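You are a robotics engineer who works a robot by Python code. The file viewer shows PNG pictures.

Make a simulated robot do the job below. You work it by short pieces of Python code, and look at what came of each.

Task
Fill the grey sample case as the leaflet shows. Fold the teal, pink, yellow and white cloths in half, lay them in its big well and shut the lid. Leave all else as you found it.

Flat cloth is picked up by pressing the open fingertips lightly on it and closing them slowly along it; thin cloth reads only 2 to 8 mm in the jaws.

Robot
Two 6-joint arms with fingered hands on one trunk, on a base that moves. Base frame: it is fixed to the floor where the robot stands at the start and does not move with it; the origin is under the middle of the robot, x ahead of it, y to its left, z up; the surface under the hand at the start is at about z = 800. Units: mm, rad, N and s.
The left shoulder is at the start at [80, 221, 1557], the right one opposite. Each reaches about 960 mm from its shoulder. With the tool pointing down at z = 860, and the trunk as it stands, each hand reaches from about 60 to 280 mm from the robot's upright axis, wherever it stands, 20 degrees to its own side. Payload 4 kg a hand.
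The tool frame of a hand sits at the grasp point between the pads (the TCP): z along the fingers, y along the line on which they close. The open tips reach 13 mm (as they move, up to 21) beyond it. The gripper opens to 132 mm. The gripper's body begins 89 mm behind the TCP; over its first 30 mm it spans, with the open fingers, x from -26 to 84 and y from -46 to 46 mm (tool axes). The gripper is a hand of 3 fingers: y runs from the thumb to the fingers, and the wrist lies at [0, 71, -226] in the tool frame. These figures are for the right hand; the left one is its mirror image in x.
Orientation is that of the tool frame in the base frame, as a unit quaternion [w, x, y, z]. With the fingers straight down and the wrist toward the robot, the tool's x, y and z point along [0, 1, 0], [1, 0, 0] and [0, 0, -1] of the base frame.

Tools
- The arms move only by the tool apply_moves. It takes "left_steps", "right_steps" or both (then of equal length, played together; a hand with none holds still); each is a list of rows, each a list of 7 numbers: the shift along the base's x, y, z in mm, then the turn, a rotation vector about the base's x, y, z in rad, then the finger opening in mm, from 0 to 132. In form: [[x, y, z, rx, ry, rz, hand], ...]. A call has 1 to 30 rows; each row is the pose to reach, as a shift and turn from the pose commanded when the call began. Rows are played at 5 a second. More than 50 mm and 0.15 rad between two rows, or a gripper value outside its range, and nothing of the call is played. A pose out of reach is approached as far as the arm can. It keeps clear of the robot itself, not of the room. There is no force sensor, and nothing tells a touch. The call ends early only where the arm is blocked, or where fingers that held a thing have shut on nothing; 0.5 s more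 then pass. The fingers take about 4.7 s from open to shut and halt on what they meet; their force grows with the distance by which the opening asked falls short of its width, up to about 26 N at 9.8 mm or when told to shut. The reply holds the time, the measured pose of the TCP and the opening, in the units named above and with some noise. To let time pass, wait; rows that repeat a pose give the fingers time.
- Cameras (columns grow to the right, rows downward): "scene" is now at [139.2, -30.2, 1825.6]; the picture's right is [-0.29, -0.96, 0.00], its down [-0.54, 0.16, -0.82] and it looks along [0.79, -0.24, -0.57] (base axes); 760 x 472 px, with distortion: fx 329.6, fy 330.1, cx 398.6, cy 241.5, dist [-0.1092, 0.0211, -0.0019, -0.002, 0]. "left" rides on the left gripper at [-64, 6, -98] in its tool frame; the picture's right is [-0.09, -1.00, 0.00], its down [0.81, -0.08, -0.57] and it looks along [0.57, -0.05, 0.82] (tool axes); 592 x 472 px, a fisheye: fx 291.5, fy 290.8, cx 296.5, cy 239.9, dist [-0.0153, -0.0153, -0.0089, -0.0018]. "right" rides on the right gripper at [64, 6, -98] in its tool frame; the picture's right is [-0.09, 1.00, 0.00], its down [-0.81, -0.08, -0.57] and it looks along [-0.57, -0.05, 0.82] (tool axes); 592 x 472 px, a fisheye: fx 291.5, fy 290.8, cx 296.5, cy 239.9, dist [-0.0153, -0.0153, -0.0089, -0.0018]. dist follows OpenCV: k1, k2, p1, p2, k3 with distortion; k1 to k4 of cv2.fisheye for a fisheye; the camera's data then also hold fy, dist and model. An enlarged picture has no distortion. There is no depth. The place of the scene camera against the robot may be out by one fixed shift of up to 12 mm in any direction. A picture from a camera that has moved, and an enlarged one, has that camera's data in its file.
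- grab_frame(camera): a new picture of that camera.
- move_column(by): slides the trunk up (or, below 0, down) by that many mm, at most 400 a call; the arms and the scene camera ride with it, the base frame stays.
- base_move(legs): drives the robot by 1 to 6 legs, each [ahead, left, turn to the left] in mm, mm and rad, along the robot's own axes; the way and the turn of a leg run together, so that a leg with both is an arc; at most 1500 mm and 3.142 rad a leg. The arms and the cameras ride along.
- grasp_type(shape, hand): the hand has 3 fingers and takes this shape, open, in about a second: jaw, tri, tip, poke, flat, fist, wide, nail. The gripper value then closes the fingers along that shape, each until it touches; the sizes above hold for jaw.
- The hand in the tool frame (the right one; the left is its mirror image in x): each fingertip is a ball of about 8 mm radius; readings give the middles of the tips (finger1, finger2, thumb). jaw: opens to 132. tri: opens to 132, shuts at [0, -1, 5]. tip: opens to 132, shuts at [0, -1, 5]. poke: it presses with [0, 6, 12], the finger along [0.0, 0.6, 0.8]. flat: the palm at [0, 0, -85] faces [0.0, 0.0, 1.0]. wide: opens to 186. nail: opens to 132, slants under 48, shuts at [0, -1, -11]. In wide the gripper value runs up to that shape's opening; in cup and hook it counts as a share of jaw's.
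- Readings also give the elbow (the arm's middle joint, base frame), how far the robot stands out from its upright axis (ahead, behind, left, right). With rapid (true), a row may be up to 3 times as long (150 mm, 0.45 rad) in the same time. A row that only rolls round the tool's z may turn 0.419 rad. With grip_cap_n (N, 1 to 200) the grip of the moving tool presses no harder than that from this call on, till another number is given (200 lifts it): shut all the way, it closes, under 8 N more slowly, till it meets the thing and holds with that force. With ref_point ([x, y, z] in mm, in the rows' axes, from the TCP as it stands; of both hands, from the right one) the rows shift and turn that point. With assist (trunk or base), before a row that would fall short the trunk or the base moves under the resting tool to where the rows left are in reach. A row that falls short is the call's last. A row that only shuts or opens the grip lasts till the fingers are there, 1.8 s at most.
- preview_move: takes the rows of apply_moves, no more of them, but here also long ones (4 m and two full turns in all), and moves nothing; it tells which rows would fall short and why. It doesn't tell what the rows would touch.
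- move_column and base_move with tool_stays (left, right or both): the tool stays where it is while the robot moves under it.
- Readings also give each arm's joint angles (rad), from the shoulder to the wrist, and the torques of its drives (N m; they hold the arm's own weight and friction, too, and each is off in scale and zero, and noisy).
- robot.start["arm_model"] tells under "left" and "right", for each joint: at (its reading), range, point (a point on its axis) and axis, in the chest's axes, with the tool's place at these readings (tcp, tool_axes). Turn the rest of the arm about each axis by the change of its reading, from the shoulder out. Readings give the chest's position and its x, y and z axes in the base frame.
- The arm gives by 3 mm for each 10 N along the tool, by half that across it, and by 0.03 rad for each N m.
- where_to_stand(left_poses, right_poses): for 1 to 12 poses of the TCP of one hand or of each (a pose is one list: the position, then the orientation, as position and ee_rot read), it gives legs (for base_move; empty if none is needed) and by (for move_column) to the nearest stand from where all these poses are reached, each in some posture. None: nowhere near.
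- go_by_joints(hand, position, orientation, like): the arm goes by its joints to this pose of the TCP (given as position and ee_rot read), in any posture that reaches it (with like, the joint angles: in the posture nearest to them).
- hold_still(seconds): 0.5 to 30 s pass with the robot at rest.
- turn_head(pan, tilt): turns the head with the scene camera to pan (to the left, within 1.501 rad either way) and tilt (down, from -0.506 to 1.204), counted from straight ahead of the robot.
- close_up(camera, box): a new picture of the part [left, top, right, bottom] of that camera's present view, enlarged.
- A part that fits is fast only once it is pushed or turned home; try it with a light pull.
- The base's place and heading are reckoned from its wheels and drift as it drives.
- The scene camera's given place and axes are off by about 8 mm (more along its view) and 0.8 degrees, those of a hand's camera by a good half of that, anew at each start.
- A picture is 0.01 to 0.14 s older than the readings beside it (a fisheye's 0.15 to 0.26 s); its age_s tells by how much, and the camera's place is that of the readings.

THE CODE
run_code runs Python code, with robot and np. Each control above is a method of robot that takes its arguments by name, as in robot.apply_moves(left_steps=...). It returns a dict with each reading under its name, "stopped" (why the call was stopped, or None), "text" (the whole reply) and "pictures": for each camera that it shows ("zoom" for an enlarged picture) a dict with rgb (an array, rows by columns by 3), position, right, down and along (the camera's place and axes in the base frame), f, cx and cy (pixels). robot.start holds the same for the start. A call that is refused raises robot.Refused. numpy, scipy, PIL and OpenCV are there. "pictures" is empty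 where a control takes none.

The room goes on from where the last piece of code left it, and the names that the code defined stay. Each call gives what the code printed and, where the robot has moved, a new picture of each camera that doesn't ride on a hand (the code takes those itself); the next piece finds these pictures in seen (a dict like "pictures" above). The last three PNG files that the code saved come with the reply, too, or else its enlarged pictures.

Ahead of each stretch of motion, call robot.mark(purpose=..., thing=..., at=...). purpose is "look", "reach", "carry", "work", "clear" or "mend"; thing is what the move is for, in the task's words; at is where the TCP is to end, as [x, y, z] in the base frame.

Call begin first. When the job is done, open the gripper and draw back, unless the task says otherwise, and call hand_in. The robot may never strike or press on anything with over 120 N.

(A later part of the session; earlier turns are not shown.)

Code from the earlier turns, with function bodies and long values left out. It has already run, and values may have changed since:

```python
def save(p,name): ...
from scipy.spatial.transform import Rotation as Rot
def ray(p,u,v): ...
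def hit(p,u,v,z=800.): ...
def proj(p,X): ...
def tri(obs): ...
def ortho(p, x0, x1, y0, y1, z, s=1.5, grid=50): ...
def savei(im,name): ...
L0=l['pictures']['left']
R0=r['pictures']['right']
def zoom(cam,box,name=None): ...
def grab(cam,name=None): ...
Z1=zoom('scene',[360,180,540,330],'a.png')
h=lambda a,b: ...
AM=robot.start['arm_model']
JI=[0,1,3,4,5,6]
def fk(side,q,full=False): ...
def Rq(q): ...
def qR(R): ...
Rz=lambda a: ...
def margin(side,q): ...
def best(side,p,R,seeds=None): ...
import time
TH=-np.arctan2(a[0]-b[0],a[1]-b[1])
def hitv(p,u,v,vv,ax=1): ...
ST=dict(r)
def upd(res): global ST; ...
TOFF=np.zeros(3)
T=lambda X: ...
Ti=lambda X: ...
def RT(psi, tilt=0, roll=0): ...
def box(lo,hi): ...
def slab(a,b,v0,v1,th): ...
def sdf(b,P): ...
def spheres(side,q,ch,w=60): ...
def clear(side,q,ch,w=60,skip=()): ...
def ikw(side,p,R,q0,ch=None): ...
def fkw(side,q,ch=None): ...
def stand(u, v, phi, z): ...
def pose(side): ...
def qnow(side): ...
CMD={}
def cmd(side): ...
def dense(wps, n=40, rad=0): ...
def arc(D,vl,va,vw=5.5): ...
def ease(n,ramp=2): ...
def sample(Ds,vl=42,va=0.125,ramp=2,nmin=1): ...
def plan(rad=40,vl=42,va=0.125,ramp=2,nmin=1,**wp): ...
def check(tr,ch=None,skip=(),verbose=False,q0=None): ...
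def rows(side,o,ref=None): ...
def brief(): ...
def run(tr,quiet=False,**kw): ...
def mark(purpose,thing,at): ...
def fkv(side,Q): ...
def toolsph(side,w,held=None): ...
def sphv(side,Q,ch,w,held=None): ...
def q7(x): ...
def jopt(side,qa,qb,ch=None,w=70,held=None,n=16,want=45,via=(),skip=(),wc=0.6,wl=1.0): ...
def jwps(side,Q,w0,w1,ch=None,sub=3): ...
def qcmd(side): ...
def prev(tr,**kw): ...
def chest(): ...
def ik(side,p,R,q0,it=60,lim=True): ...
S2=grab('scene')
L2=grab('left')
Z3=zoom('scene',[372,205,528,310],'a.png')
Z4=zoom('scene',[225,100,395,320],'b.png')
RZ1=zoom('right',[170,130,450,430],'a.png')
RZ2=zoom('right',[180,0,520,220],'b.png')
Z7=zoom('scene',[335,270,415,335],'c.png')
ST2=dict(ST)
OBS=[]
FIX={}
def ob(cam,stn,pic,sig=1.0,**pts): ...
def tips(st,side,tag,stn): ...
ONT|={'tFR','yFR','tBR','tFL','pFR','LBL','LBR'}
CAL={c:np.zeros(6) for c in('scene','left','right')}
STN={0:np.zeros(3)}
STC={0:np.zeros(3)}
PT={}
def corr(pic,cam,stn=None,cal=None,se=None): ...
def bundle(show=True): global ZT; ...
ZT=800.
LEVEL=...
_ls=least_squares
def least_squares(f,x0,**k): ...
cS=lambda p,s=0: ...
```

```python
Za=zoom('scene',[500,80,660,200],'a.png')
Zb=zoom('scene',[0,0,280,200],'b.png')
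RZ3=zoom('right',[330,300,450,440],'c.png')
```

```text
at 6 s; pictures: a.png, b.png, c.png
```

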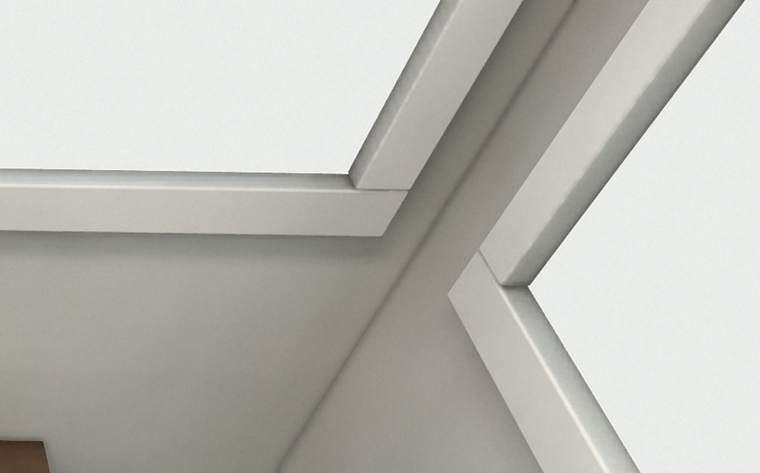

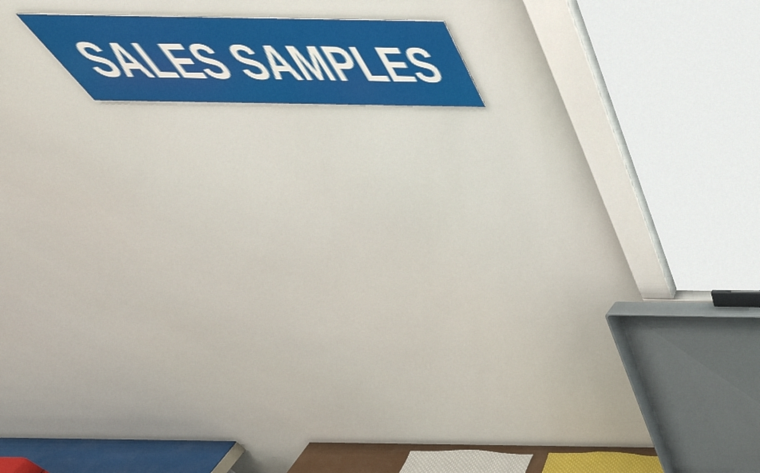

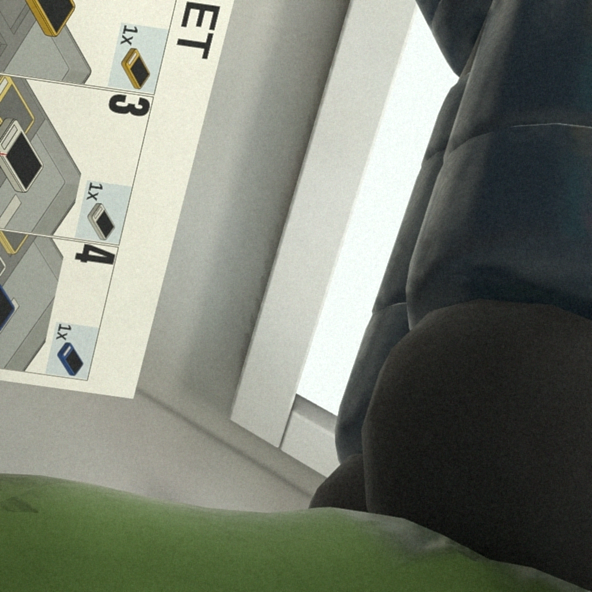

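```python
cR=lambda p,s=0:corr(p,'right',s)
cL=lambda p,s=0:corr(p,'left',s)
for n,o in dict(sillB=[(cS(Za),382,236),(cR(RZ3),231,419)],sillT=[(cS(Za),409,190),(cR(RZ3),278,447)],glass=[(cS(Za),349,174),(cR(RZ3),297,394)],sign=[(cS(Zb),485,107),(cR(RZ2),535,174)]).items():
    X,e=tri(o);print(n,T(X).round(0),np.round(e,1))
```

```text
sillB [1028. -631. 1124.] [0.3 0.3]
sillT [1031. -633. 1170.] [0.2 0.2]
glass [1050. -583. 1174.] [0.6 0.6]
sign [1067.  596. 1424.] [0.6 0.6]
at 6 s; pictures: none, as the robot has not moved
```

```python
ENV={'table':box([491,-398,770],[1068,1290,804]),'leaf':slab([567,805],[717,1067],-346,76,8),
     'wall':box([1068,-900,0],[1200,2000,2500]),'sill':box([1029,-632,1124],[1100,560,1172]),'lid':slab([915,855],[978,1200],108,504,52),'case':box([540,108,800],[903,503,841]),
     'rwall':box([-500,-900,0],[1200,-660,2500])}
def stand(u,v,phi,z):
    C=Rz(TH+np.radians(phi));return Ti([u,v,z])+C@np.array([8,-1.6,-1.9]),C
def sol(side,P,R,ch,w=70,skip=(('table','tip'),('case','tip'),('case','finger'),('table','finger'))):
    cp,C=ch;p=C.T@(Ti(P)-cp);Rl=C.T@R;sg=1 if side=='right' else -1
    wr=p+Rl@np.array([0,71,-226]);sh=np.array([74,-221*sg,0]);d=wr-sh
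    if np.linalg.norm(d)>717: return None
    az=np.arctan2(d[1],d[0]);yaw=np.arctan2(Rl[1,1],Rl[0,1]);dl=(yaw-az+np.pi)%(2*np.pi)-np.pi
    for j7 in (-dl,dl,0):
        q,e=ik(side,p,Rl,[-az*sg,0.3,0,1.0,0,-1.3,np.clip(j7,-2.8,2.8)],it=40)
        if e<1e-3 and q[5]<0: return q,margin(side,q),clear(side,q,ch,w,skip)
    return None
tasks=[('yel',(937,-255,815),RT(180)),('yelP',(634,443,830),RT(270)),('blue',(935,-52,815),RT(180)),('blueP',(634,263,830),RT(90)),
 ('g1',(1005,-83,820),RT(90,0,-20)),('g1b',(1005,-83,820),RT(-90,0,20)),('g3',(1020,-256,820),RT(180)),('roll',(950,71,850),RT(180)),('wh',(840,-150,815),RT(0))]
for stn in [(380,120,17.4,1557),(380,60,17.4,1585),(340,120,17.4,1585),(340,60,17.4,1585),(340,180,17.4,1557),(400,180,17.4,1585)]:
    ch=stand(*stn);print(stn)
    for n,P,R in tasks:
        s=sol('right',P,R,ch,45 if n[0]=='g' else 80)
        print('  ',n,None if s is None else (s[0][JI],round(float(s[1]),2),s[2][:2]))
```

```text
(380, 120, 17.4, 1557)
   yel (array([ 0.81,  0.1 ,  1.14,  0.51, -0.68,  2.32]), 0.68, [(0, 'leaf', 'fore'), (63, 'wall', 'finger')])
   yelP (array([-1.03,  0.29,  0.93,  0.3 , -0.56,  2.71]), 0.3, [(55, 'case', 'palm'), (92, 'table', 'palm')])
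   blue None
   blueP (array([-1.01,  0.17,  1.1 , -0.18, -1.95, -0.27]), 0.06, [(55, 'case', 'palm'), (92, 'table', 'palm')])
   g1 (array([ 0.17,  0.17,  1.02, -0.84, -1.13, -0.96]), 0.87, [(19, 'leaf', 'fore'), (42, 'wall', 'tip')])
   g1b (array([ 0.52,  0.19,  1.  ,  0.83, -1.18,  0.9 ]), 0.83, [(8, 'wall', 'cam'), (22, 'leaf', 'fore')])
   g3 (array([ 0.72,  0.35,  0.81,  0.51, -0.57,  2.37]), 0.63, [(-10, 'wall', 'finger'), (47, 'sill', 'wrist')])
   roll (array([-0.07,  0.04,  1.32, -0.36, -0.74, -2.58]), 0.42, [(-10, 'lid', 'flange'), (14, 'leaf', 'fore')])
   wh (array([ 0.52,  0.12,  1.12, -0.15, -1.92, -0.21]), 0.08, [(11, 'leaf', 'fore'), (77, 'table', 'palm')])
(380, 60, 17.4, 1585)
   yel (array([ 0.66,  0.07,  1.08,  0.45, -0.54,  2.46]), 0.54, [(8, 'leaf', 'fore'), (64, 'wall', 'finger')])
   yelP None
   blue (array([ 0.08,  0.02,  1.14, -0.3 , -0.5 , -2.71]), 0.29, [(3, 'leaf', 'fore'), (65, 'wall', 'finger')])
   blueP (array([-1.04,  0.46,  0.56, -0.15, -1.71, -0.2 ]), 0.3, [(55, 'case', 'palm'), (92, 'table', 'palm')])
   g1 (array([ 0.02,  0.28,  0.78, -0.86, -1.14, -0.75]), 0.74, [(42, 'wall', 'tip'), (48, 'leaf', 'fore')])
   g1b (array([ 0.37,  0.22,  0.86,  0.89, -1.01,  0.91]), 0.83, [(8, 'wall', 'cam'), (40, 'leaf', 'fore')])
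   g3 (array([ 0.6 ,  0.34,  0.73,  0.45, -0.44,  2.49]), 0.51, [(-10, 'wall', 'finger'), (47, 'sill', 'wrist')])
   roll (array([-0.21,  0.14,  1.11, -0.52, -0.69, -2.32]), 0.68, [(-10, 'lid', 'flange'), (35, 'leaf', 'fore')])
   wh (array([ 0.36,  0.14,  1.  , -0.04, -1.84, -0.05]), 0.17, [(28, 'leaf', 'fore'), (77, 'table', 'palm')])
(340, 120, 17.4, 1585)
   yel (array([ 0.76,  0.28,  0.81,  0.6 , -0.52,  2.24]), 0.76, [(21, 'leaf', 'fore'), (64, 'wall', 'finger')])
   yelP (array([-0.94,  0.41,  0.66,  0.5 , -0.44,  2.43]), 0.57, [(55, 'case', 'palm'), (92, 'table', 'palm')])
   blue None
   blueP (array([-0.92,  0.25,  0.89, -0.23, -1.81, -0.33]), 0.2, [(55, 'case', 'palm'), (92, 'table', 'palm')])
   g1 (array([ 0.18,  0.4 ,  0.57, -0.93, -0.99, -0.77]), 0.54, [(42, 'wall', 'tip'), (56, 'lid', 'wrist')])
   g1b (array([ 0.5 ,  0.43,  0.52,  0.92, -1.02,  0.72]), 0.49, [(8, 'wall', 'cam'), (65, 'leaf', 'fore')])
   g3 None
   roll (array([-0.04,  0.18,  1.06, -0.38, -0.61, -2.56]), 0.44, [(-10, 'lid', 'flange'), (32, 'leaf', 'fore')])
   wh (array([ 0.5 ,  0.31,  0.75, -0.13, -1.76, -0.17]), 0.25, [(43, 'leaf', 'fore'), (77, 'table', 'palm')])
(340, 60, 17.4, 1585)
   yel (array([ 0.63,  0.19,  0.93,  0.44, -0.49,  2.49]), 0.51, [(12, 'leaf', 'fore'), (64, 'wall', 'finger')])
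   yelP None
   blue (array([ 0.11,  0.14,  0.99, -0.28, -0.47, -2.73]), 0.27, [(7, 'leaf', 'fore'), (65, 'wall', 'finger')])
   blueP (array([-0.96,  0.54,  0.42, -0.19, -1.64, -0.25]), 0.37, [(55, 'case', 'palm'), (92, 'table', 'palm')])
   g1 (array([ 0.05,  0.48,  0.43, -0.93, -1.04, -0.64]), 0.4, [(42, 'wall', 'tip'), (56, 'lid', 'wrist')])
   g1b (array([ 0.36,  0.39,  0.6 ,  0.94, -0.95,  0.82]), 0.56, [(8, 'wall', 'cam'), (58, 'leaf', 'fore')])
   g3 None
   roll (array([-0.16,  0.26,  0.95, -0.51, -0.63, -2.35]), 0.66, [(-10, 'lid', 'flange'), (39, 'leaf', 'fore')])
   wh (array([ 0.36,  0.28,  0.8 , -0.04, -1.78, -0.05]), 0.23, [(39, 'leaf', 'fore'), (77, 'table', 'palm')])
(340, 180, 17.4, 1557)
   yel (array([ 0.88,  0.32,  0.83,  0.62, -0.64,  2.16]), 0.8, [(14, 'leaf', 'fore'), (64, 'wall', 'finger')])
   yelP (array([-0.9 ,  0.14,  1.14,  0.39, -0.65,  2.54]), 0.47, [(55, 'case', 'palm'), (92, 'table', 'palm')])
   blue (array([ 0.42,  0.08,  1.16,  0.14, -0.56,  2.93]), 0.07, [(-9, 'leaf', 'fore'), (66, 'wall', 'finger')])
   blueP (array([-0.86,  0.04,  1.26, -0.28, -1.95, -0.42]), 0.06, [(55, 'case', 'palm'), (92, 'table', 'palm')])
   g1 (array([ 0.31,  0.3 ,  0.84, -0.87, -1.  , -1.01]), 0.81, [(28, 'leaf', 'fore'), (42, 'wall', 'tip')])
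   g1b (array([ 0.62,  0.4 ,  0.69,  0.84, -1.18,  0.75]), 0.65, [(8, 'wall', 'cam'), (44, 'leaf', 'fore')])
   g3 None
   roll (array([ 0.11,  0.1 ,  1.25, -0.2 , -0.68, -2.83]), 0.17, [(-10, 'lid', 'flange'), (12, 'leaf', 'fore')])
   wh (array([ 0.63,  0.3 ,  0.87, -0.22, -1.84, -0.31]), 0.17, [(26, 'leaf', 'fore'), (77, 'table', 'palm')])
(400, 180, 17.4, 1585)
   yel (array([ 0.96,  0.2 ,  0.91,  0.7 , -0.66,  2.02]), 0.88, [(24, 'leaf', 'fore'), (64, 'wall', 'finger')])
   yelP (array([-1.04,  0.13,  1.06,  0.29, -0.53,  2.71]), 0.29, [(55, 'case', 'palm'), (92, 'table', 'palm')])
   blue (array([ 0.44, -0.05,  1.22,  0.19, -0.49,  2.87]), 0.13, [(1, 'leaf', 'fore'), (65, 'wall', 'finger')])
   blueP (array([-1.02,  0.02,  1.2 , -0.17, -1.9 , -0.25]), 0.11, [(55, 'case', 'palm'), (92, 'table', 'palm')])
   g1 (array([ 0.32,  0.15,  0.96, -0.89, -0.97, -0.98]), 0.92, [(35, 'leaf', 'fore'), (42, 'wall', 'tip')])
   g1b (array([ 0.67,  0.24,  0.83,  0.83, -1.21,  0.71]), 0.8, [(8, 'wall', 'cam'), (48, 'leaf', 'fore')])
   g3 (array([ 0.86,  0.52,  0.42,  0.84, -0.47,  1.91]), 0.39, [(-10, 'wall', 'finger'), (47, 'sill', 'wrist')])
   roll (array([ 0.07, -0.04,  1.32, -0.26, -0.62, -2.75]), 0.25, [(-10, 'lid', 'flange'), (23, 'leaf', 'fore')])
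   wh (array([ 0.68,  0.16,  0.97, -0.24, -1.79, -0.34]), 0.22, [(34, 'leaf', 'fore'), (77, 'table', 'palm')])
at 6 s; pictures: none, as the robot has not moved
```

```python
def gostand(u,v,phi=None,**kw):
    x,y,hd=ST['robot x, y, heading'];tgt=Ti([u,v,0]);d=Rz(-hd)@(tgt-np.array([x,y,0]))
    dth=0 if phi is None else TH+np.radians(phi)-hd
    if abs(dth)>1e-3:  # arc leg
        a=dth;V=np.array([[np.sin(a),-(1-np.cos(a))],[1-np.cos(a),np.sin(a)]])/a;d=np.linalg.solve(V,d[:2])
    print('leg',d[:2],dth)
    res=upd(robot.base_move(legs=[[float(d[0]),float(d[1]),float(dth)]],**kw));CMD.clear();brief();return res
def column(z,**kw):
    res=upd(robot.move_column(by=float(z-ST['chest position'][2]),**kw));CMD.clear();return res
qr,ql=qnow('right'),qnow('left')
for f in np.linspace(0,1,6):
    ch=stand(350*f,140*f,17.4,1583);print(f,clear('right',qr,ch,100)[:2],clear('left',ql,ch,132)[:2])
mark('reach','yellow device',Ti([755,208,1085]))
column(1583)
r=gostand(350,140)
print(r['text'])
S3=grab('scene');R3=grab('right','c.png');L3=grab('left','b.png')
```

```text
0.0 [(245, 'table', 'tip'), (246, 'case', 'tip')] [(324, 'table', 'tip'), (430, 'case', 'cam')]
0.2 [(199, 'leaf', 'tip'), (204, 'case', 'tip')] [(270, 'table', 'tip'), (409, 'case', 'tip')]
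0.4 [(144, 'leaf', 'tip'), (185, 'case', 'tip')] [(226, 'table', 'tip'), (393, 'case', 'tip')]
0.6000000000000001 [(100, 'leaf', 'tip'), (184, 'case', 'tip')] [(196, 'table', 'tip'), (389, 'case', 'finger')]
0.8 [(85, 'leaf', 'tip'), (184, 'case', 'tip')] [(187, 'table', 'tip'), (378, 'case', 'elbow')]
1.0 [(80, 'leaf', 'palm'), (136, 'lid', 'tip')] [(187, 'table', 'tip'), (358, 'case', 'elbow')]
leg [377.94  26.48] 0
left T [ 591.8  960.6 1051.5] w 131.8 q [ 0.9   0.44  1.27  0.   -1.71  0.  ] cmd err 
right T [ 752.6  205.9 1086.2] w 98.3 q [-0.71 -0.42  2.22 -0.18 -1.53  0.56] cmd err 
chest [ 351.5  139.8 1583. ] robot [377.5, 23.7, -0.004] clock 9.8 stopped None
clock: 9.8
left_position: [852.4, 739.2, 1051.5]
left_ee_rot: [0.113, 0.31, 0.887, 0.323]
left_width: 131.8
left_shape: jaw
left_fingertips: [[-12.1, 74.1, 5.9], [12.4, 74.7, 4.7], [0.1, -75.3, 3.9]]
left_joint angles: [0.901, 0.442, 0.0, 1.269, 0.0, -1.71, 0.003]
left_joint torques: [-0.89, 26.37, 2.57, 8.84, -0.14, 0.55, -0.05]
left_elbow: [581.0, 398.0, 1260.0]
right_position: [779.7, -29.1, 1086.2]
right_ee_rot: [0.323, 0.576, 0.657, 0.363]
right_width: 98.3
right_shape: jaw
right_fingertips: [[11.9, 58.3, 5.2], [-12.2, 57.9, 4.6], [0.3, -58.4, 4.0]]
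right_joint angles: [-0.714, -0.419, 0.0, 2.217, -0.176, -1.532, 0.564]
right_joint torques: [0.23, 1.35, 0.46, 9.66, -0.27, 0.16, -0.5]
right_elbow: [367.0, -272.0, 1225.0]
trunk travel left (down, up): [-836.0, 4.0]
robot x, y, heading: [377.5, 23.7, -0.004]
stands out: [530.0, 290.0, 780.0, 370.0]
chest position: [377.2, 28.1, 1583.0]
chest axes: [[1.0, -0.0054, 0.0005], [0.0054, 1.0, -0.0013], [-0.0005, 0.0013, 1.0]]
head pan, tilt: [-0.293, 0.981]
at 10 s; pictures: scene, c.png, b.png
```

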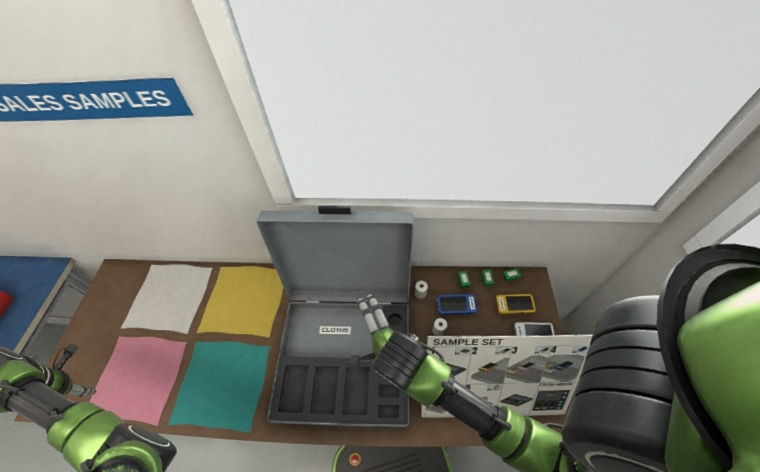

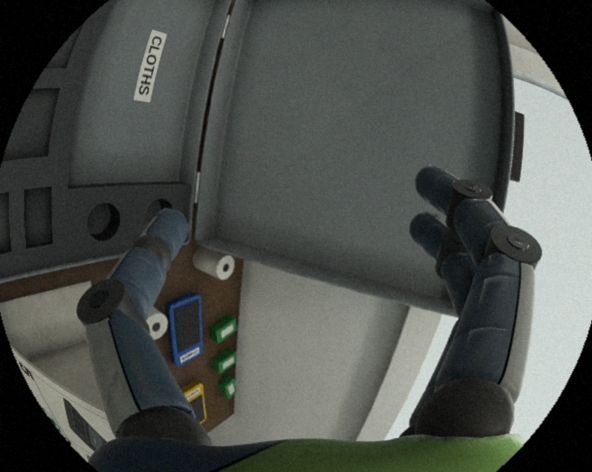

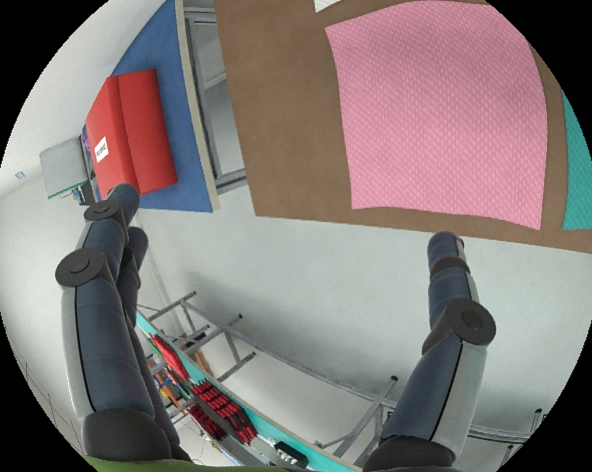

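```python
ST3=dict(ST)
Y1=zoom('scene',[405,258,565,358],'a.png')
Y2=zoom('scene',[255,285,455,430],'b.png')
RY1=zoom('right',[120,235,270,430],'c.png')
```

```text
at 10 s; pictures: a.png, b.png, c.png
```

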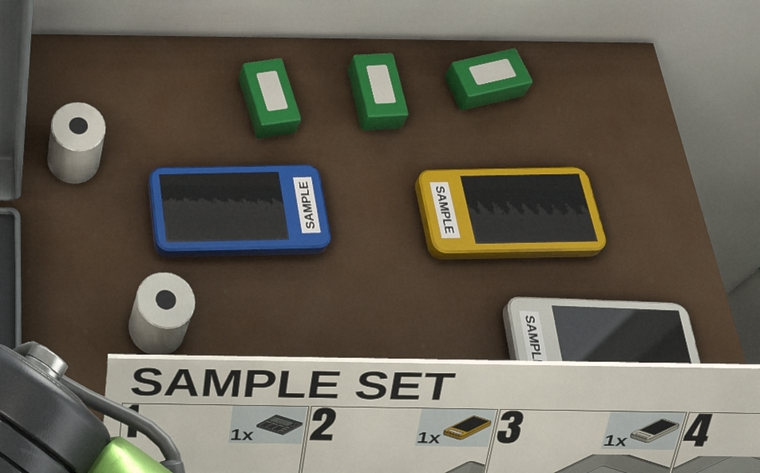

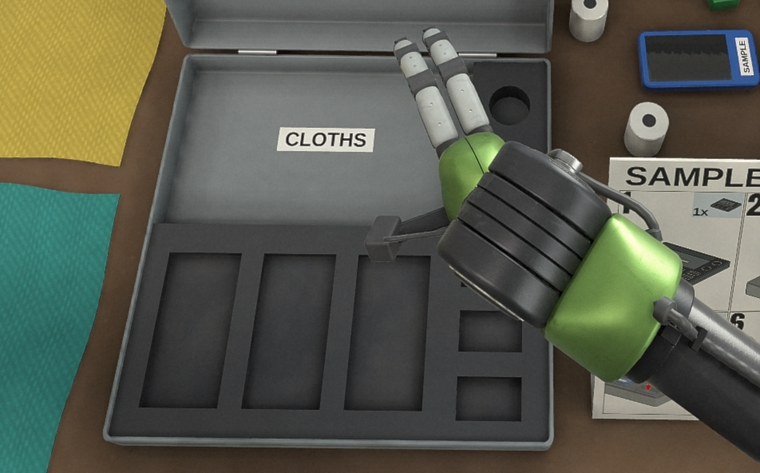

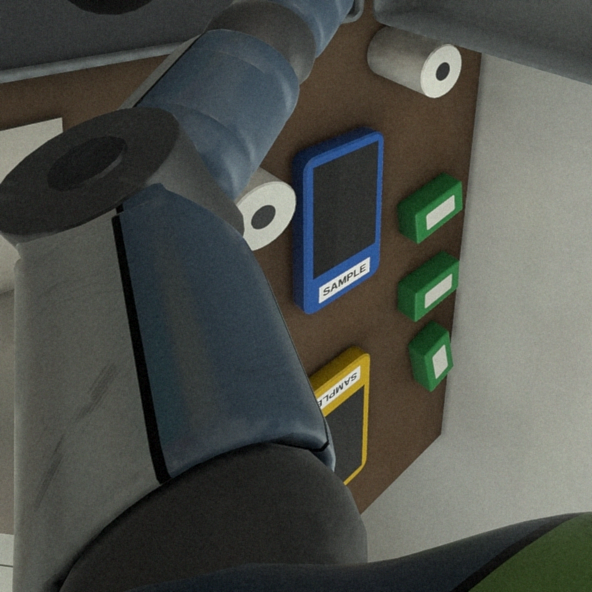

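```python
Y3=zoom('scene',[85,250,295,440],'a.png')
RY2=zoom('right',[10,10,250,290],'b.png')
Y4=zoom('scene',[245,195,425,315],'c.png')
```

```text
at 10 s; pictures: a.png, b.png, c.png
```

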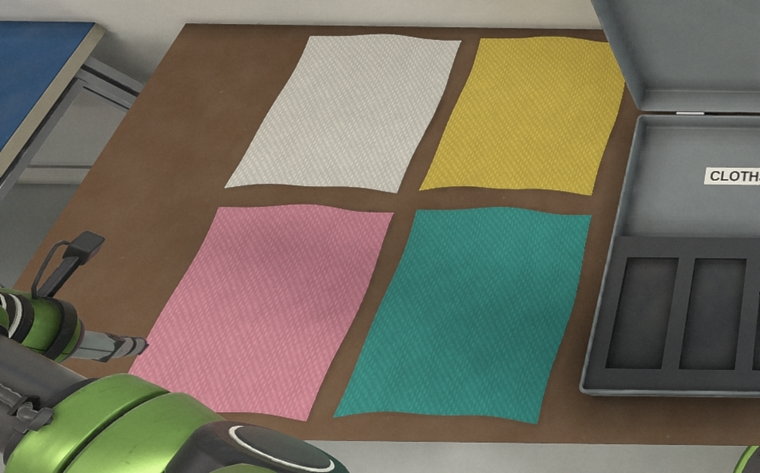

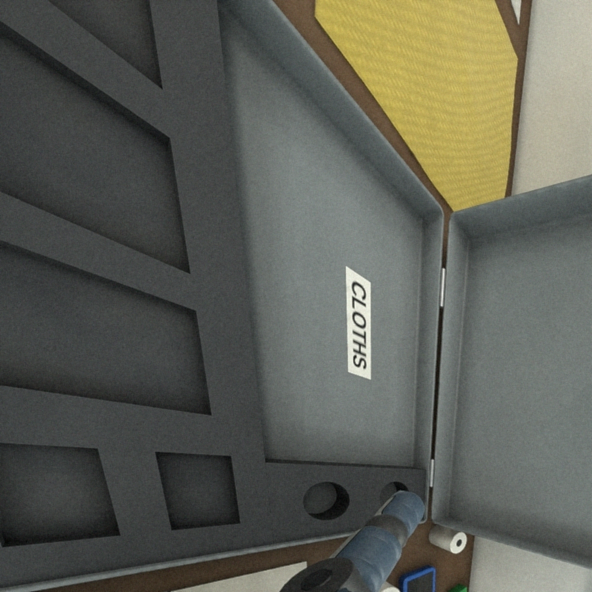

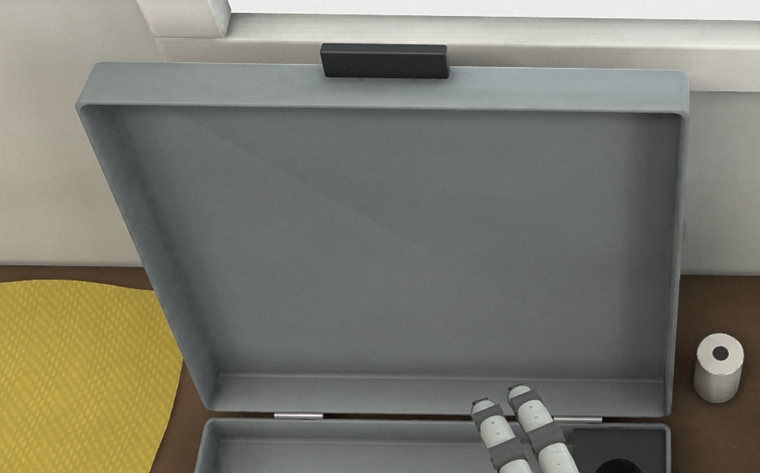

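```python
STN[1]=np.zeros(3);STC[1]=np.r_[ST['robot x, y, heading'][:2],0]
ob('scene',1,Y1,1.2,roll=(77,125),roll2=(165,299),LTL=(107,354),
   bsTL=(160,172),bsTR=(278,172),bsBR=(288,239),bsBL=(167,241),ysTL=(461,176),ysTR=(579,174),ysBR=(597,240),ysBL=(475,243),
   g1c=(272,91),g2c=(381,84),g3c=(492,71),tabBR=(653,43))
ob('right',1,RY1,1.2,roll=(442,71),roll2=(264,216),bsTL=(378,141),bsTR=(375,244),bsBR=(314,279),bsBL=(314,168),ysTL=(363,387),ysTR=(361,467),g1c=(440,213),g2c=(438,292),g3c=(440,362),tabBR=(441,434))
ob('scene',1,Y2,1.2,d1BL=(169,253),d1BR=(241,254),d1FR=(218,408),d1FL=(140,407),d2BL=(264,254),d2BR=(336,255),d2FR=(320,409),d2FL=(242,408),d3FL=(344,410),d3FR=(422,410),d3BR=(431,256),d3BL=(359,255),
   p1FR=(521,421),p1BR=(521,378),p1FL=(456,420),p1BL=(457,377),p2FR=(522,352),p2FL=(459,351),p2BL=(460,310),h2=(509,104),cTL=(279,127),cTR=(375,128),cBR=(373,152),cBL=(276,151),yFR=(121,166),tBR=(119,195),LBL=(592,418),LTL=(610,157),roll2=(648,120))
ob('right',1,RY2,1.2,d1BR=(162,89),d2BL=(171,138),d2BR=(191,273),d3BL=(196,310),d3BR=(211,414),p2BL=(100,448),p2BR=(119,534),p3FL=(156,452),p3BL=(232,456),p3BR=(240,523),p3FR=(172,529),h1=(326,501),
   cTL=(372,282),cTR=(371,379),cBR=(348,373),cBL=(346,266),yFR=(315,19),wellFR=(265,461),roll=(458,542))
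ob('scene',0,Z4,1.2,cTL=(355,286),cTR=(411,287),cBR=(409,300),cBL=(353,299),d3BL=(396,344),d3BR=(437,344),d3FR=(429,416),d3FL=(384,415),p3BL=(457,340),p3BR=(491,340),p3FR=(490,359),p3FL=(455,359),wellFR=(461,331),
   g1c=(619,212),g2c=(663,210),g3c=(708,207),wBL=(31,195),wBR=(157,199),wFR=(105,303),yBL=(174,197),yFL=(122,302),tBL=(119,315),pBR=(100,318))
ob('scene',1,Y3,1.2,wBL=(310,36),wBR=(462,41),wFR=(398,193),wFL=(224,188),yBL=(481,38),yFL=(419,190),yFR=(592,195),tBL=(416,210),tBR=(592,215),tFR=(538,424),tFL=(333,417),pBL=(219,207),pBR=(394,213),pFR=(307,421))
ob('left',1,L3,1.0,pBL=(325,28),pFL=(352,208),pFR=(541,230),tFL=(563,230),wFL=(316,12))
ob('scene',0,S2,0.7,pFL=(90,303))
ob('scene',1,Y4,1.5,latL=(322,44),latR=(446,45),lidTL=(76,108),roll=(720,353))
tips(ST3,'right','b',1)
ob('scene',1,Y2,3,bf1=(404,50),bf2=(433,38))
ONT|={'wBL','wBR','wFR','wFL','yBL','yFL','tBL','pBL','pBR','pFL','tabBR'}
LEVEL[0]+=['d3BL','d3BR','d3FL','d3FR','p1FL','p1BL','p3FL','p3FR','p3BL','p3BR','wellFR']
LEVEL+=[['cTL','cTR','cBL','cBR'],['bsTL','bsTR','bsBL','bsBR','ysTL','ysTR','ysBL','ysBR'],['g1c','g2c','g3c'],['roll','roll2']]
bundle()
```

```text
rms 0.75 bad [('right', 'roll', [-1.3, 3.9])]
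scene [ 0.98  0.49 -0.25] [  0.8  -5.6 -12.7]
left [ 0.4   0.28 -0.55] [ 3.8 -2.6 -2. ]
right [ 0.18  0.33 -0.05] [-1.2  4.5 -0.4]
stands {1: ([0.5, 1.6], 0.31)} ZT 803.1
G0 [635.3  66.2 927.1]
G1 [638.  -35.  925.6]
LBL [568.6  75.4 804.8]
LBR [ 567.5 -347.1  805.7]
LTL [ 719.4   75.7 1066. ]
LTR [ 718.4 -345.7 1066.6]
bsBL [886.4   5.4 820.8]
bsBR [889.5 -83.1 820.9]
bsTL [940.3   6.8 820.8]
bsTR [942.4 -81.9 821.1]
cBL [809.8 398.  804.9]
cBR [809.8 296.8 804.9]
cTL [836.1 399.1 805. ]
cTR [835.8 297.9 804.9]
d1BL [699.3 476.5 835.1]
d1BR [698.9 408.8 835.1]
d1FL [568.5 476.4 835.3]
d1FR [569.4 408.6 835.1]
d2BL [699.4 387.3 835.2]
d2BR [699.8 319.1 835.2]
d2FL [568.6 385.9 835.2]
d2FR [569.4 318.7 834.9]
d3BL [699.5 297.1 835.1]
d3BR [699.4 228.4 835.2]
d3FL [568.7 296.3 835.2]
d3FR [569.3 227.4 835.1]
g1c [1007.7  -83.   826.8]
g2c [1015.1 -168.3  826.9]
g3c [1028.  -256.6  826.8]
h1 [771.9 155.1 835.4]
h2 [852.3 155.9 835.1]
latL [ 987.4  346.  1220.1]
latR [ 987.1  266.7 1221. ]
lidTL [ 951.4  499.4 1198.1]
p1BL [596.  198.3 835.2]
p1BR [596.4 140.7 835.3]
p1FL [562.1 197.6 835.2]
p1FR [562.4 140.7 835.2]
p2BL [652.2 198.1 835.2]
p2BR [651.3 140.6 835.4]
p2FL [617.3 197.9 835.2]
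p2FR [617.4 140.5 835.1]
p3BL [707.3 197.5 835.2]
p3BR [706.8 140.  835.2]
p3FL [672.  197.2 835.1]
p3FR [672.1 140.2 835.1]
pBL [ 766.7 1077.9  804.6]
pBR [761.9 829.5 804.5]
pFL [ 517.8 1083.5  805. ]
pFR [511.4 834.  804.4]
roll [959.   70.7 859.1]
roll2 [828.1  14.8 859.2]
tBL [767.1 799.5 804.6]
tBR [762.5 550.6 804.8]
tFL [515.6 803.8 804.7]
tFR [512.  555.2 804.2]
tabBR [1069.9 -401.   803.7]
wBL [1048.4 1081.3  804.7]
wBR [1043.   829.9  804.7]
wFL [ 794.9 1085.6  804.7]
wFR [791.3 834.2 804.7]
wellFR [726.4 194.4 835.1]
yBL [1049.1  799.8  804.7]
yFL [795.5 805.7 804.6]
yFR [791.1 555.8 804.3]
ysBL [ 888.2 -219.3  820.9]
ysBR [ 891.8 -309.   820.9]
ysTL [ 940.9 -218.7  821. ]
ysTR [ 944.2 -307.7  821. ]
at 10 s; pictures: none, as the robot has not moved
```

```python
TH0=TH
T0=lambda X:np.array(X,float)@Rz(TH0)
Ti0=lambda X:np.array(X,float)@Rz(TH0).T
CUR=1
def setframe(s):
    global TH,TOFF,CUR
    e=STN[s];TH=TH0-e[2];TOFF=STC[s]-Rz(-e[2])@(STC[s]+[e[0],e[1],0]);CUR=s
setframe(1)
def tpic(pic,cam):
    o=corr(pic,cam);M=Rz(-TH)
    o.update(position=T(o['position']),right=M@o['right'],down=M@o['down'],along=M@o['along']);return o
tY1=tpic(Y1,'scene');tY2=tpic(Y2,'scene');tY3=tpic(Y3,'scene');tS3=tpic(S3,'scene');tRY1=tpic(RY1,'right');tRY2=tpic(RY2,'right');tY4=tpic(Y4,'scene')
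savei(ortho(tY1,750,980,-350,40,821,s=3.2,grid=20),'a.png')
savei(ortho(tY1,960,1075,-310,-40,827,s=4.5,grid=10),'b.png')
savei(np.hstack([ortho(tY1,790,1000,-20,110,859,s=4,grid=10),ortho(tRY2,700,910,100,230,835,s=4,grid=10)]),'c.png')
```

```text
at 10 s; pictures: a.png, b.png, c.png
```

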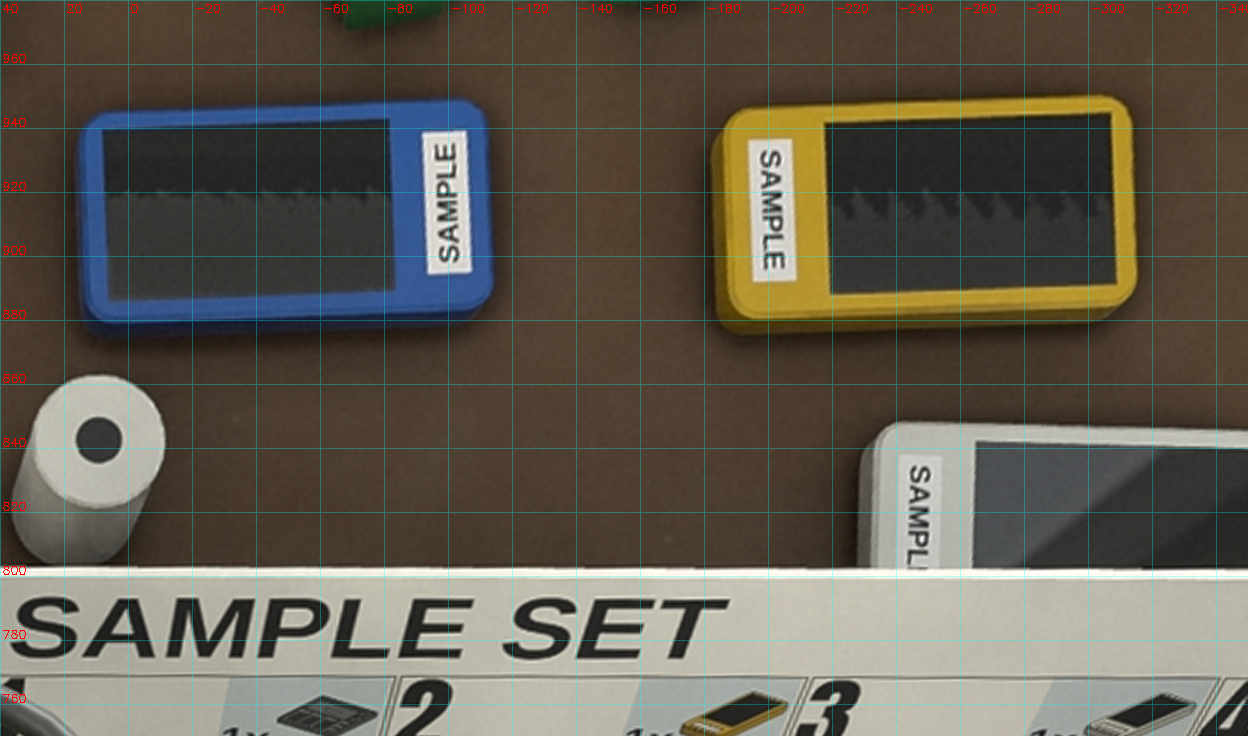

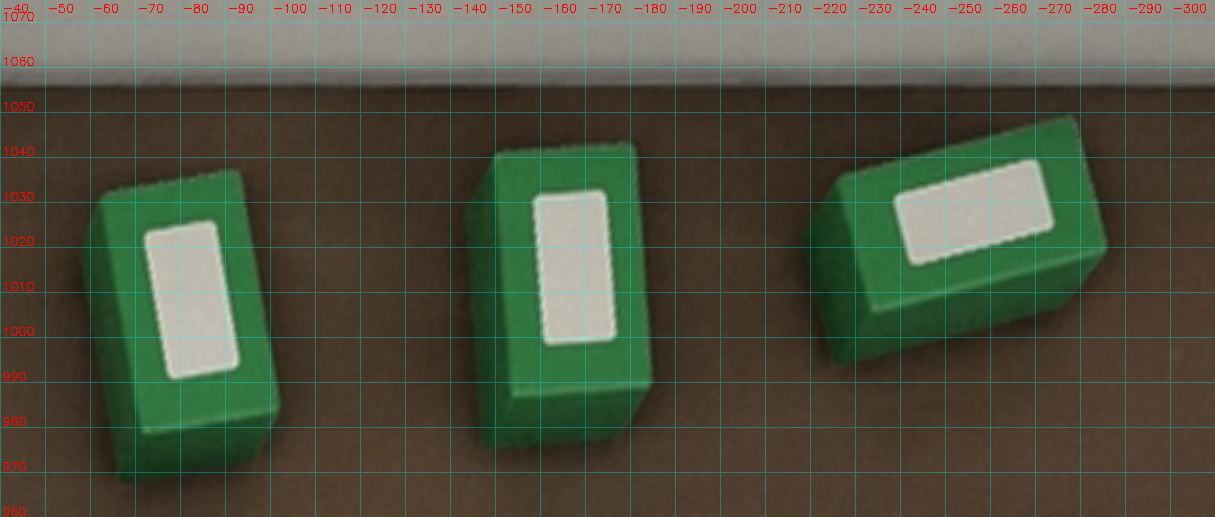

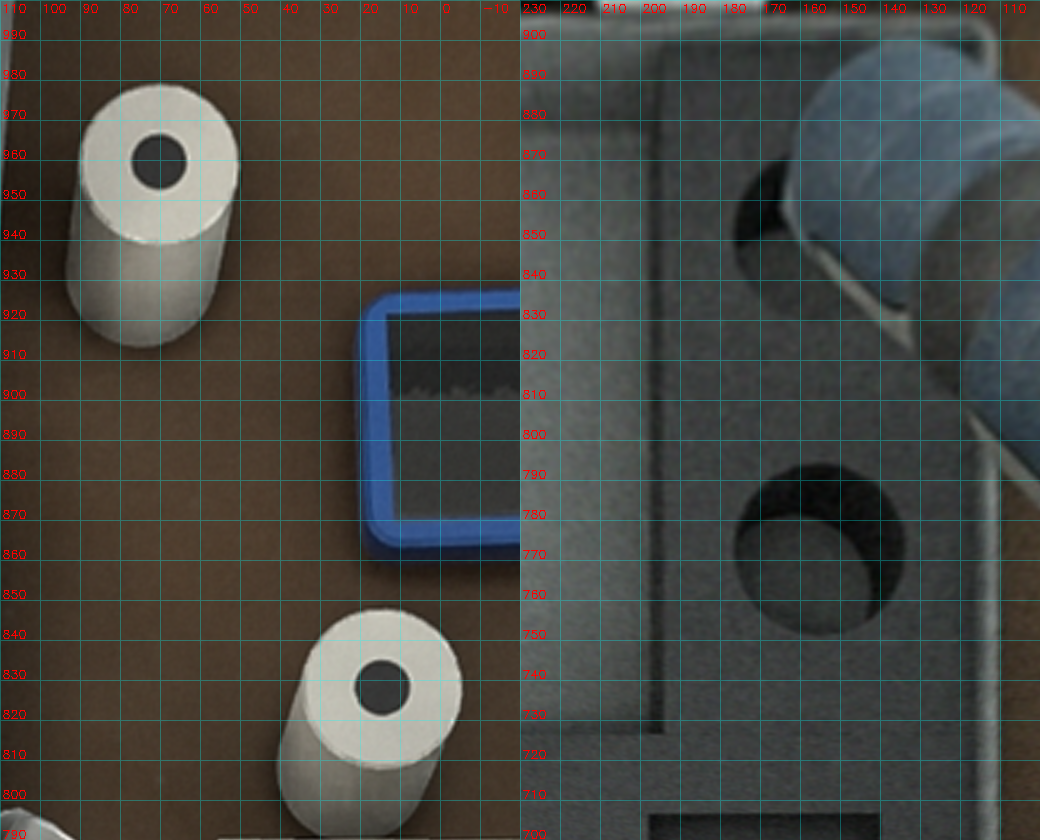

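```python
def obox(c,ang,sz): return (np.array(c,float),Rz(np.radians(ang)),np.array(sz,float)/2)
ENV['leaf']=slab([568,805],[720,1067],-347,76,8)
ENV['table']=box([491,-401,770],[1069,1290,803])
ENV['leafbase']=box([568,-347,803],[760,76,808])
ENV['lid']=slab([922,850],[978,1197],108,504,54)
ITEM={'yel':obox([915.7,-250.5,812],2.2,[65,127,18]),'blue':obox([914.3,-49.5,812],1.7,[65,127,18]),'white':obox([813.5,-295.5,812],-1.5,[65,127,18]),
 'g1':obox([1008,-82.3,815],9.5,[54,31,24]),'g2':obox([1015.3,-167.4,815],4.2,[54,31,24]),'g3':obox([1027.8,-256.2,815],14,[31,54,24]),
 'roll1':obox([959.3,70.5,831],0,[38,38,56]),'roll2':obox([828.1,14.7,831],0,[38,38,56])}
ENV.update(ITEM)
SKF=tuple((k,n) for k in list(ITEM)+['table','case','leafbase'] for n in('tip','finger'))
def chz(z):
    cp,C=chest();return cp+np.array([0,0,z-ST['chest position'][2]]),C
for z in (1583,1540,1510,1490,1470):
    print(z)
    for n,P,R in [('yel',(915.7,-250.5,820),RT(2.2,1.5)),('yelP',(634,442.6,850),RT(90,1.5)),('yel180',(915.7,-250.5,820),RT(182.2,0)),('yelP270',(634,442.6,850),RT(270,0)),
       ('wh',(813.5,-295.5,820),RT(-1.5,1.5)),('whP',(634,352.7,850),RT(90,1.5)),('blue',(914.3,-49.5,820),RT(1.7,1.5)),('blueP',(634,262.3,850),RT(-90,1.5))]:
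        s=sol('right',P,R,chz(z),90,SKF)
        print('  ',n,None if s is None else (s[0][JI],round(float(s[1]),2),s[2][:3]))
```

```text
1583
   yel None
   yelP None
   yel180 (array([ 0.84,  0.2 ,  0.94,  0.63, -0.63,  2.14]), 0.86, [(7, 'leaf', 'fore'), (65, 'yel', 'palm'), (82, 'wall', 'finger')])
   yelP270 (array([-0.94,  0.26,  0.96,  0.39, -0.58,  2.57]), 0.44, [(75, 'case', 'palm'), (113, 'table', 'palm'), (159, 'leaf', 'fore')])
   wh (array([ 0.88,  0.41,  0.63, -0.34, -1.63, -0.47]), 0.38, [(42, 'leaf', 'fore'), (64, 'white', 'palm'), (82, 'table', 'palm')])
   whP (array([-0.97,  0.43,  0.7 , -0.18, -1.78, -0.27]), 0.23, [(74, 'case', 'palm'), (112, 'table', 'palm'), (182, 'leaf', 'elbow')])
   blue None
   blueP (array([-0.75, -0.2 ,  1.5 ,  0.48, -0.75,  2.36]), 0.64, [(74, 'case', 'palm'), (79, 'leaf', 'wrist'), (112, 'table', 'palm')])
1540
   yel None
   yelP None
   yel180 (array([ 0.84,  0.13,  1.17,  0.53, -0.76,  2.28]), 0.72, [(-14, 'leaf', 'fore'), (65, 'yel', 'palm'), (82, 'wall', 'finger')])
   yelP270 (array([-0.94,  0.2 ,  1.17,  0.32, -0.73,  2.65]), 0.35, [(75, 'case', 'palm'), (113, 'table', 'palm'), (140, 'leaf', 'fore')])
   wh (array([ 0.88,  0.3 ,  0.94, -0.35, -1.83, -0.54]), 0.18, [(11, 'leaf', 'fore'), (64, 'white', 'palm'), (82, 'table', 'palm')])
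   whP (array([-0.97,  0.34,  0.98, -0.19, -1.96, -0.31]), 0.04, [(74, 'case', 'palm'), (112, 'table', 'palm'), (144, 'leaf', 'elbow')])
   blue (array([ 0.31,  0.4 ,  0.79, -0.02, -1.86, -0.03]), 0.14, [(24, 'wall', 'wrist'), (27, 'sill', 'wrist'), (51, 'roll1', 'cam')])
   blueP (array([-0.75, -0.24,  1.66,  0.42, -0.86,  2.44]), 0.56, [(74, 'case', 'palm'), (79, 'leaf', 'wrist'), (112, 'table', 'palm')])
1510
   yel (array([ 0.7 ,  0.52,  0.68, -0.27, -1.82, -0.42]), 0.18, [(23, 'wall', 'wrist'), (26, 'sill', 'wrist'), (57, 'leaf', 'fore')])
   yelP (array([-1.02,  0.71,  0.46, -0.15, -1.82, -0.24]), 0.19, [(74, 'case', 'palm'), (112, 'table', 'palm'), (200, 'leaf', 'elbow')])
   yel180 (array([ 0.84,  0.1 ,  1.3 ,  0.48, -0.85,  2.35]), 0.65, [(-29, 'leaf', 'fore'), (65, 'yel', 'palm'), (82, 'wall', 'finger')])
   yelP270 (array([-0.94,  0.18,  1.29,  0.29, -0.82,  2.7 ]), 0.31, [(75, 'case', 'palm'), (113, 'table', 'palm'), (126, 'leaf', 'elbow')])
   wh (array([ 0.88,  0.26,  1.1 , -0.36, -1.93, -0.58]), 0.08, [(-8, 'leaf', 'fore'), (64, 'white', 'palm'), (82, 'table', 'palm')])
   whP None
   blue (array([ 0.31,  0.35,  0.96, -0.02, -1.99, -0.04]), 0.02, [(22, 'leaf', 'fore'), (24, 'wall', 'wrist'), (27, 'sill', 'wrist')])
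   blueP (array([-0.75, -0.26,  1.76,  0.4 , -0.94,  2.48]), 0.52, [(74, 'case', 'palm'), (79, 'leaf', 'wrist'), (112, 'table', 'palm')])
1490
   yel (array([ 0.7 ,  0.48,  0.82, -0.28, -1.91, -0.44]), 0.09, [(23, 'wall', 'wrist'), (26, 'sill', 'wrist'), (32, 'leaf', 'fore')])
   yelP (array([-1.02,  0.64,  0.65, -0.16, -1.94, -0.26]), 0.07, [(74, 'case', 'palm'), (112, 'table', 'palm'), (170, 'leaf', 'elbow')])
   yel180 (array([ 0.84,  0.09,  1.37,  0.46, -0.91,  2.39]), 0.61, [(-38, 'leaf', 'fore'), (65, 'yel', 'palm'), (82, 'wall', 'finger')])
   yelP270 (array([-0.94,  0.17,  1.37,  0.27, -0.88,  2.72]), 0.28, [(75, 'case', 'palm'), (113, 'table', 'palm'), (117, 'leaf', 'elbow')])
   wh (array([ 0.88,  0.24,  1.18, -0.37, -2.  , -0.61]), 0.01, [(-21, 'leaf', 'fore'), (64, 'white', 'palm'), (82, 'table', 'palm')])
   whP None
   blue None
   blueP (array([-0.75, -0.26,  1.83,  0.38, -1.  ,  2.51]), 0.5, [(74, 'case', 'palm'), (79, 'leaf', 'wrist'), (112, 'table', 'palm')])
1470
   yel (array([ 0.7 ,  0.45,  0.93, -0.29, -1.99, -0.47]), 0.02, [(11, 'leaf', 'fore'), (23, 'wall', 'wrist'), (26, 'sill', 'wrist')])
   yelP None
   yel180 (array([ 0.84,  0.08,  1.44,  0.44, -0.96,  2.42]), 0.58, [(-46, 'leaf', 'fore'), (65, 'yel', 'palm'), (82, 'wall', 'finger')])
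   yelP270 (array([-0.94,  0.16,  1.43,  0.26, -0.94,  2.74]), 0.26, [(75, 'case', 'palm'), (107, 'leaf', 'elbow'), (113, 'table', 'palm')])
   wh None
   whP None
   blue None
   blueP (array([-0.74, -0.27,  1.89,  0.37, -1.05,  2.53]), 0.47, [(74, 'case', 'palm'), (78, 'leaf', 'fore'), (112, 'table', 'palm')])
at 10 s; pictures: none, as the robot has not moved
```

```python
def sdfall(PT_,keys):
    return np.stack([sdf(ENV[k],PT_) for k in keys],-1)
def jopt(side,qa,qb,ch=None,w=70,held=None,n=14,want=45,via=(),skip=(),wc=1.0,wl=1.0,nfev=60):
    ch=ch or chest();rg=np.array(AM[side]['range'])[JI].copy();rg[2,0]=0.25
    keys=[k for k in ENV if k not in skip and k!='rwall']
    nodes=np.array([qa]+list(via)+[qb])[:,JI];tt=np.linspace(0,1,len(nodes))
    X0=np.stack([np.interp(np.linspace(0,1,n+2),tt,nodes[:,j]) for j in range(6)],1)
    def dist(X):
        P,r,N,p,R=sphv(side,q7(X),ch,w,held)
        return sdfall(T(P.reshape(-1,3)),keys).reshape(len(X),len(r),-1)-r[None,:,None],p,R
    De,_,_=dist(X0[[0,-1]]); s=np.linspace(0,1,n+2)[1:-1,None,None]
    W=np.minimum(want,np.minimum(De[0][None]+s*200,De[1][None]+(1-s)*200))
    mg=np.minimum(0.15,np.minimum(X0[[0,-1]]-rg[:,0],rg[:,1]-X0[[0,-1]]))
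    s2=s[:,:,0];MG=np.minimum(0.15,np.minimum(mg[0]+s2*1.0,mg[1]+(1-s2)*1.0))
    first=(np.arange(n)==0)[:,None]
    def f(x):
        X=np.vstack([X0[0],x.reshape(n,6),X0[-1]]);D,p,R=dist(X)
        c=np.sqrt((np.maximum(0,W-D[1:-1])**2).sum(1)+1e-4)*wc/15
        lim=np.maximum(0,MG-np.minimum(X[1:-1]-rg[:,0],rg[:,1]-X[1:-1]))*20
        return np.concatenate([c,lim,np.diff(X,2,axis=0)*8,np.diff(p,2,axis=0)/20,np.diff(X,axis=0)[1:]*1.5,np.diff(p,axis=0)[1:]/80*wl,
              (X[1]-X[0])[None]*1.5*first,(p[1]-p[0])[None]/80*wl*first],1).ravel()
    m=len(f(X0[1:-1].ravel()))//n
    def jac(x):
        f0=f(x).reshape(n,m);J=np.zeros((n,m,n,6))
        for g in range(3):
            for j in range(6):
                xx=x.reshape(n,6).copy();xx[g::3,j]+=1e-5;d=(f(xx.ravel()).reshape(n,m)-f0)/1e-5
                for i in range(g,n,3): J[max(0,i-1):i+2,:,i,j]=d[max(0,i-1):i+2]
        return J.reshape(n*m,n*6)
    r_=_ls(f,X0[1:-1].ravel(),jac=jac,max_nfev=nfev,ftol=1e-4)
    return q7(np.vstack([X0[0],r_.x.reshape(n,6),X0[-1]]))
def clear(side,q,ch,w=60,skip=(),held=None):
    P,r,N,p,R=sphv(side,np.array([q]),ch,w,held);P=T(P[0]);out=[]
    for k,b in ENV.items():
        if k in skip: continue
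        d=sdf(b,P)-r
        for i,n in enumerate(N):
            if (k,n) in skip: d[i]=999
        i=d.argmin();out.append((int(d[i]),k,N[i]))
    return sorted(out)
def check(tr,ch=None,skip=(),verbose=False,q0=None,held=None,lim=45):
    ch=ch or chest();res={}
    for s,o in tr.items():
        q=qnow(s) if q0 is None else q0[s];worst={};mm=9;em=0;dq=0
        for i,(p,R,w) in enumerate(o):
            q1,e=ikw(s,p,R,q,ch);dq=max(dq,np.abs(q1-q).max());q=q1;c=clear(s,q,ch,w,skip,held);mm=min(mm,margin(s,q));em=max(em,e)
            for d,k,n in c:
                if k not in worst or d<worst[k][0]: worst[k]=(d,n,i)
            if verbose: print(i,T(p).round(0),q[JI],round(e,3),c[:2])
        print(s,len(o),'rows; ikerr %.3f margin %.2f maxdq %.2f'%(em,mm,dq),'q',q[JI],{k:v for k,v in worst.items() if v[0]<lim});res[s]=q
    return res
ch=chz(1510)
print(clear('right',qnow('right'),ch,100)[:3],clear('left',qnow('left'),ch,132)[:2])
s=sol('right',(905,-250.5,862),RT(2.2,9),ch,96);print(s)
t=time.time();Q=jopt('right',qnow('right'),s[0],ch=ch,w=96);print(time.time()-t)
for q in Q: print(T(fkw('right',q,ch)[0]).round(0),q[JI],clear('right',q,ch,96)[:2])
```

```text
[(57, 'leaf', 'palm'), (112, 'case', 'tip'), (129, 'lid', 'tip')] [(116, 'table', 'tip'), (289, 'case', 'elbow')]
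(array([ 0.73,  0.32,  0.  ,  1.16, -0.26, -1.96, -0.51]), np.float64(0.046412588013400535), [(19, 'white', 'tip'), (25, 'leaf', 'fore'), (29, 'sill', 'wrist'), (34, 'yel', 'tip'), (51, 'g3', 'tip'), (62, 'g2', 'tip'), (64, 'wall', 'wrist'), (91, 'leafbase', 'tip'), (123, 'table', 'palm'), (124, 'blue', 'tip'), (133, 'g1', 'tip'), (186, 'roll2', 'cam'), (236, 'roll1', 'cam'), (265, 'lid', 'cam'), (290, 'case', 'cam'), (346, 'rwall', 'wrist')])
1.431572675704956
[ 753.  210. 1013.] [-0.71 -0.42  2.22 -0.18 -1.53  0.56] [(57, 'leaf', 'palm'), (113, 'case', 'tip')]
[ 780.  188. 1040.] [-0.6  -0.38  2.28 -0.14 -1.64  0.56] [(45, 'leaf', 'palm'), (106, 'lid', 'tip')]
[ 806.  163. 1064.] [-0.48 -0.34  2.33 -0.11 -1.73  0.55] [(40, 'leaf', 'palm'), (83, 'lid', 'tip')]
[ 830.  132. 1081.] [-0.36 -0.3   2.36 -0.09 -1.8   0.52] [(43, 'leaf', 'palm'), (62, 'lid', 'tip')]
[ 852.   96. 1091.] [-0.23 -0.28  2.37 -0.08 -1.84  0.47] [(44, 'lid', 'tip'), (46, 'leaf', 'finger')]
[ 872.   58. 1093.] [-0.1  -0.26  2.37 -0.07 -1.85  0.39] [(43, 'lid', 'tip'), (62, 'leaf', 'palm')]
[ 893.   20. 1091.] [ 0.03 -0.23  2.34 -0.08 -1.86  0.3 ] [(71, 'leaf', 'flange'), (71, 'lid', 'tip')]
[ 912.  -19. 1083.] [ 0.15 -0.2   2.29 -0.08 -1.85  0.19] [(71, 'sill', 'tip'), (76, 'leaf', 'flange')]
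[ 930.  -56. 1071.] [ 0.26 -0.16  2.22 -0.09 -1.84  0.08] [(53, 'sill', 'tip'), (82, 'leaf', 'flange')]
[ 945.  -93. 1056.] [ 0.36 -0.11  2.14 -0.1  -1.83 -0.04] [(44, 'sill', 'tip'), (75, 'wall', 'tip')]
[ 958. -128. 1036.] [ 0.45 -0.05  2.04 -0.12 -1.82 -0.16] [(46, 'sill', 'tip'), (60, 'wall', 'tip')]
[ 966. -162. 1012.] [ 0.53  0.01  1.92 -0.13 -1.82 -0.26] [(50, 'wall', 'tip'), (52, 'sill', 'finger')]
[ 968. -192.  982.] [ 0.6   0.07  1.79 -0.16 -1.84 -0.36] [(45, 'wall', 'tip'), (48, 'leaf', 'fore')]
[ 960. -218.  947.] [ 0.65  0.15  1.62 -0.18 -1.87 -0.44] [(37, 'leaf', 'fore'), (48, 'wall', 'tip')]
[ 940. -237.  905.] [ 0.69  0.23  1.42 -0.21 -1.92 -0.49] [(29, 'leaf', 'fore'), (40, 'sill', 'wrist')]
[ 905. -250.  862.] [ 0.73  0.32  1.16 -0.26 -1.96 -0.51] [(19, 'white', 'tip'), (25, 'leaf', 'fore')]
at 10 s; pictures: none, as the robot has not moved
```

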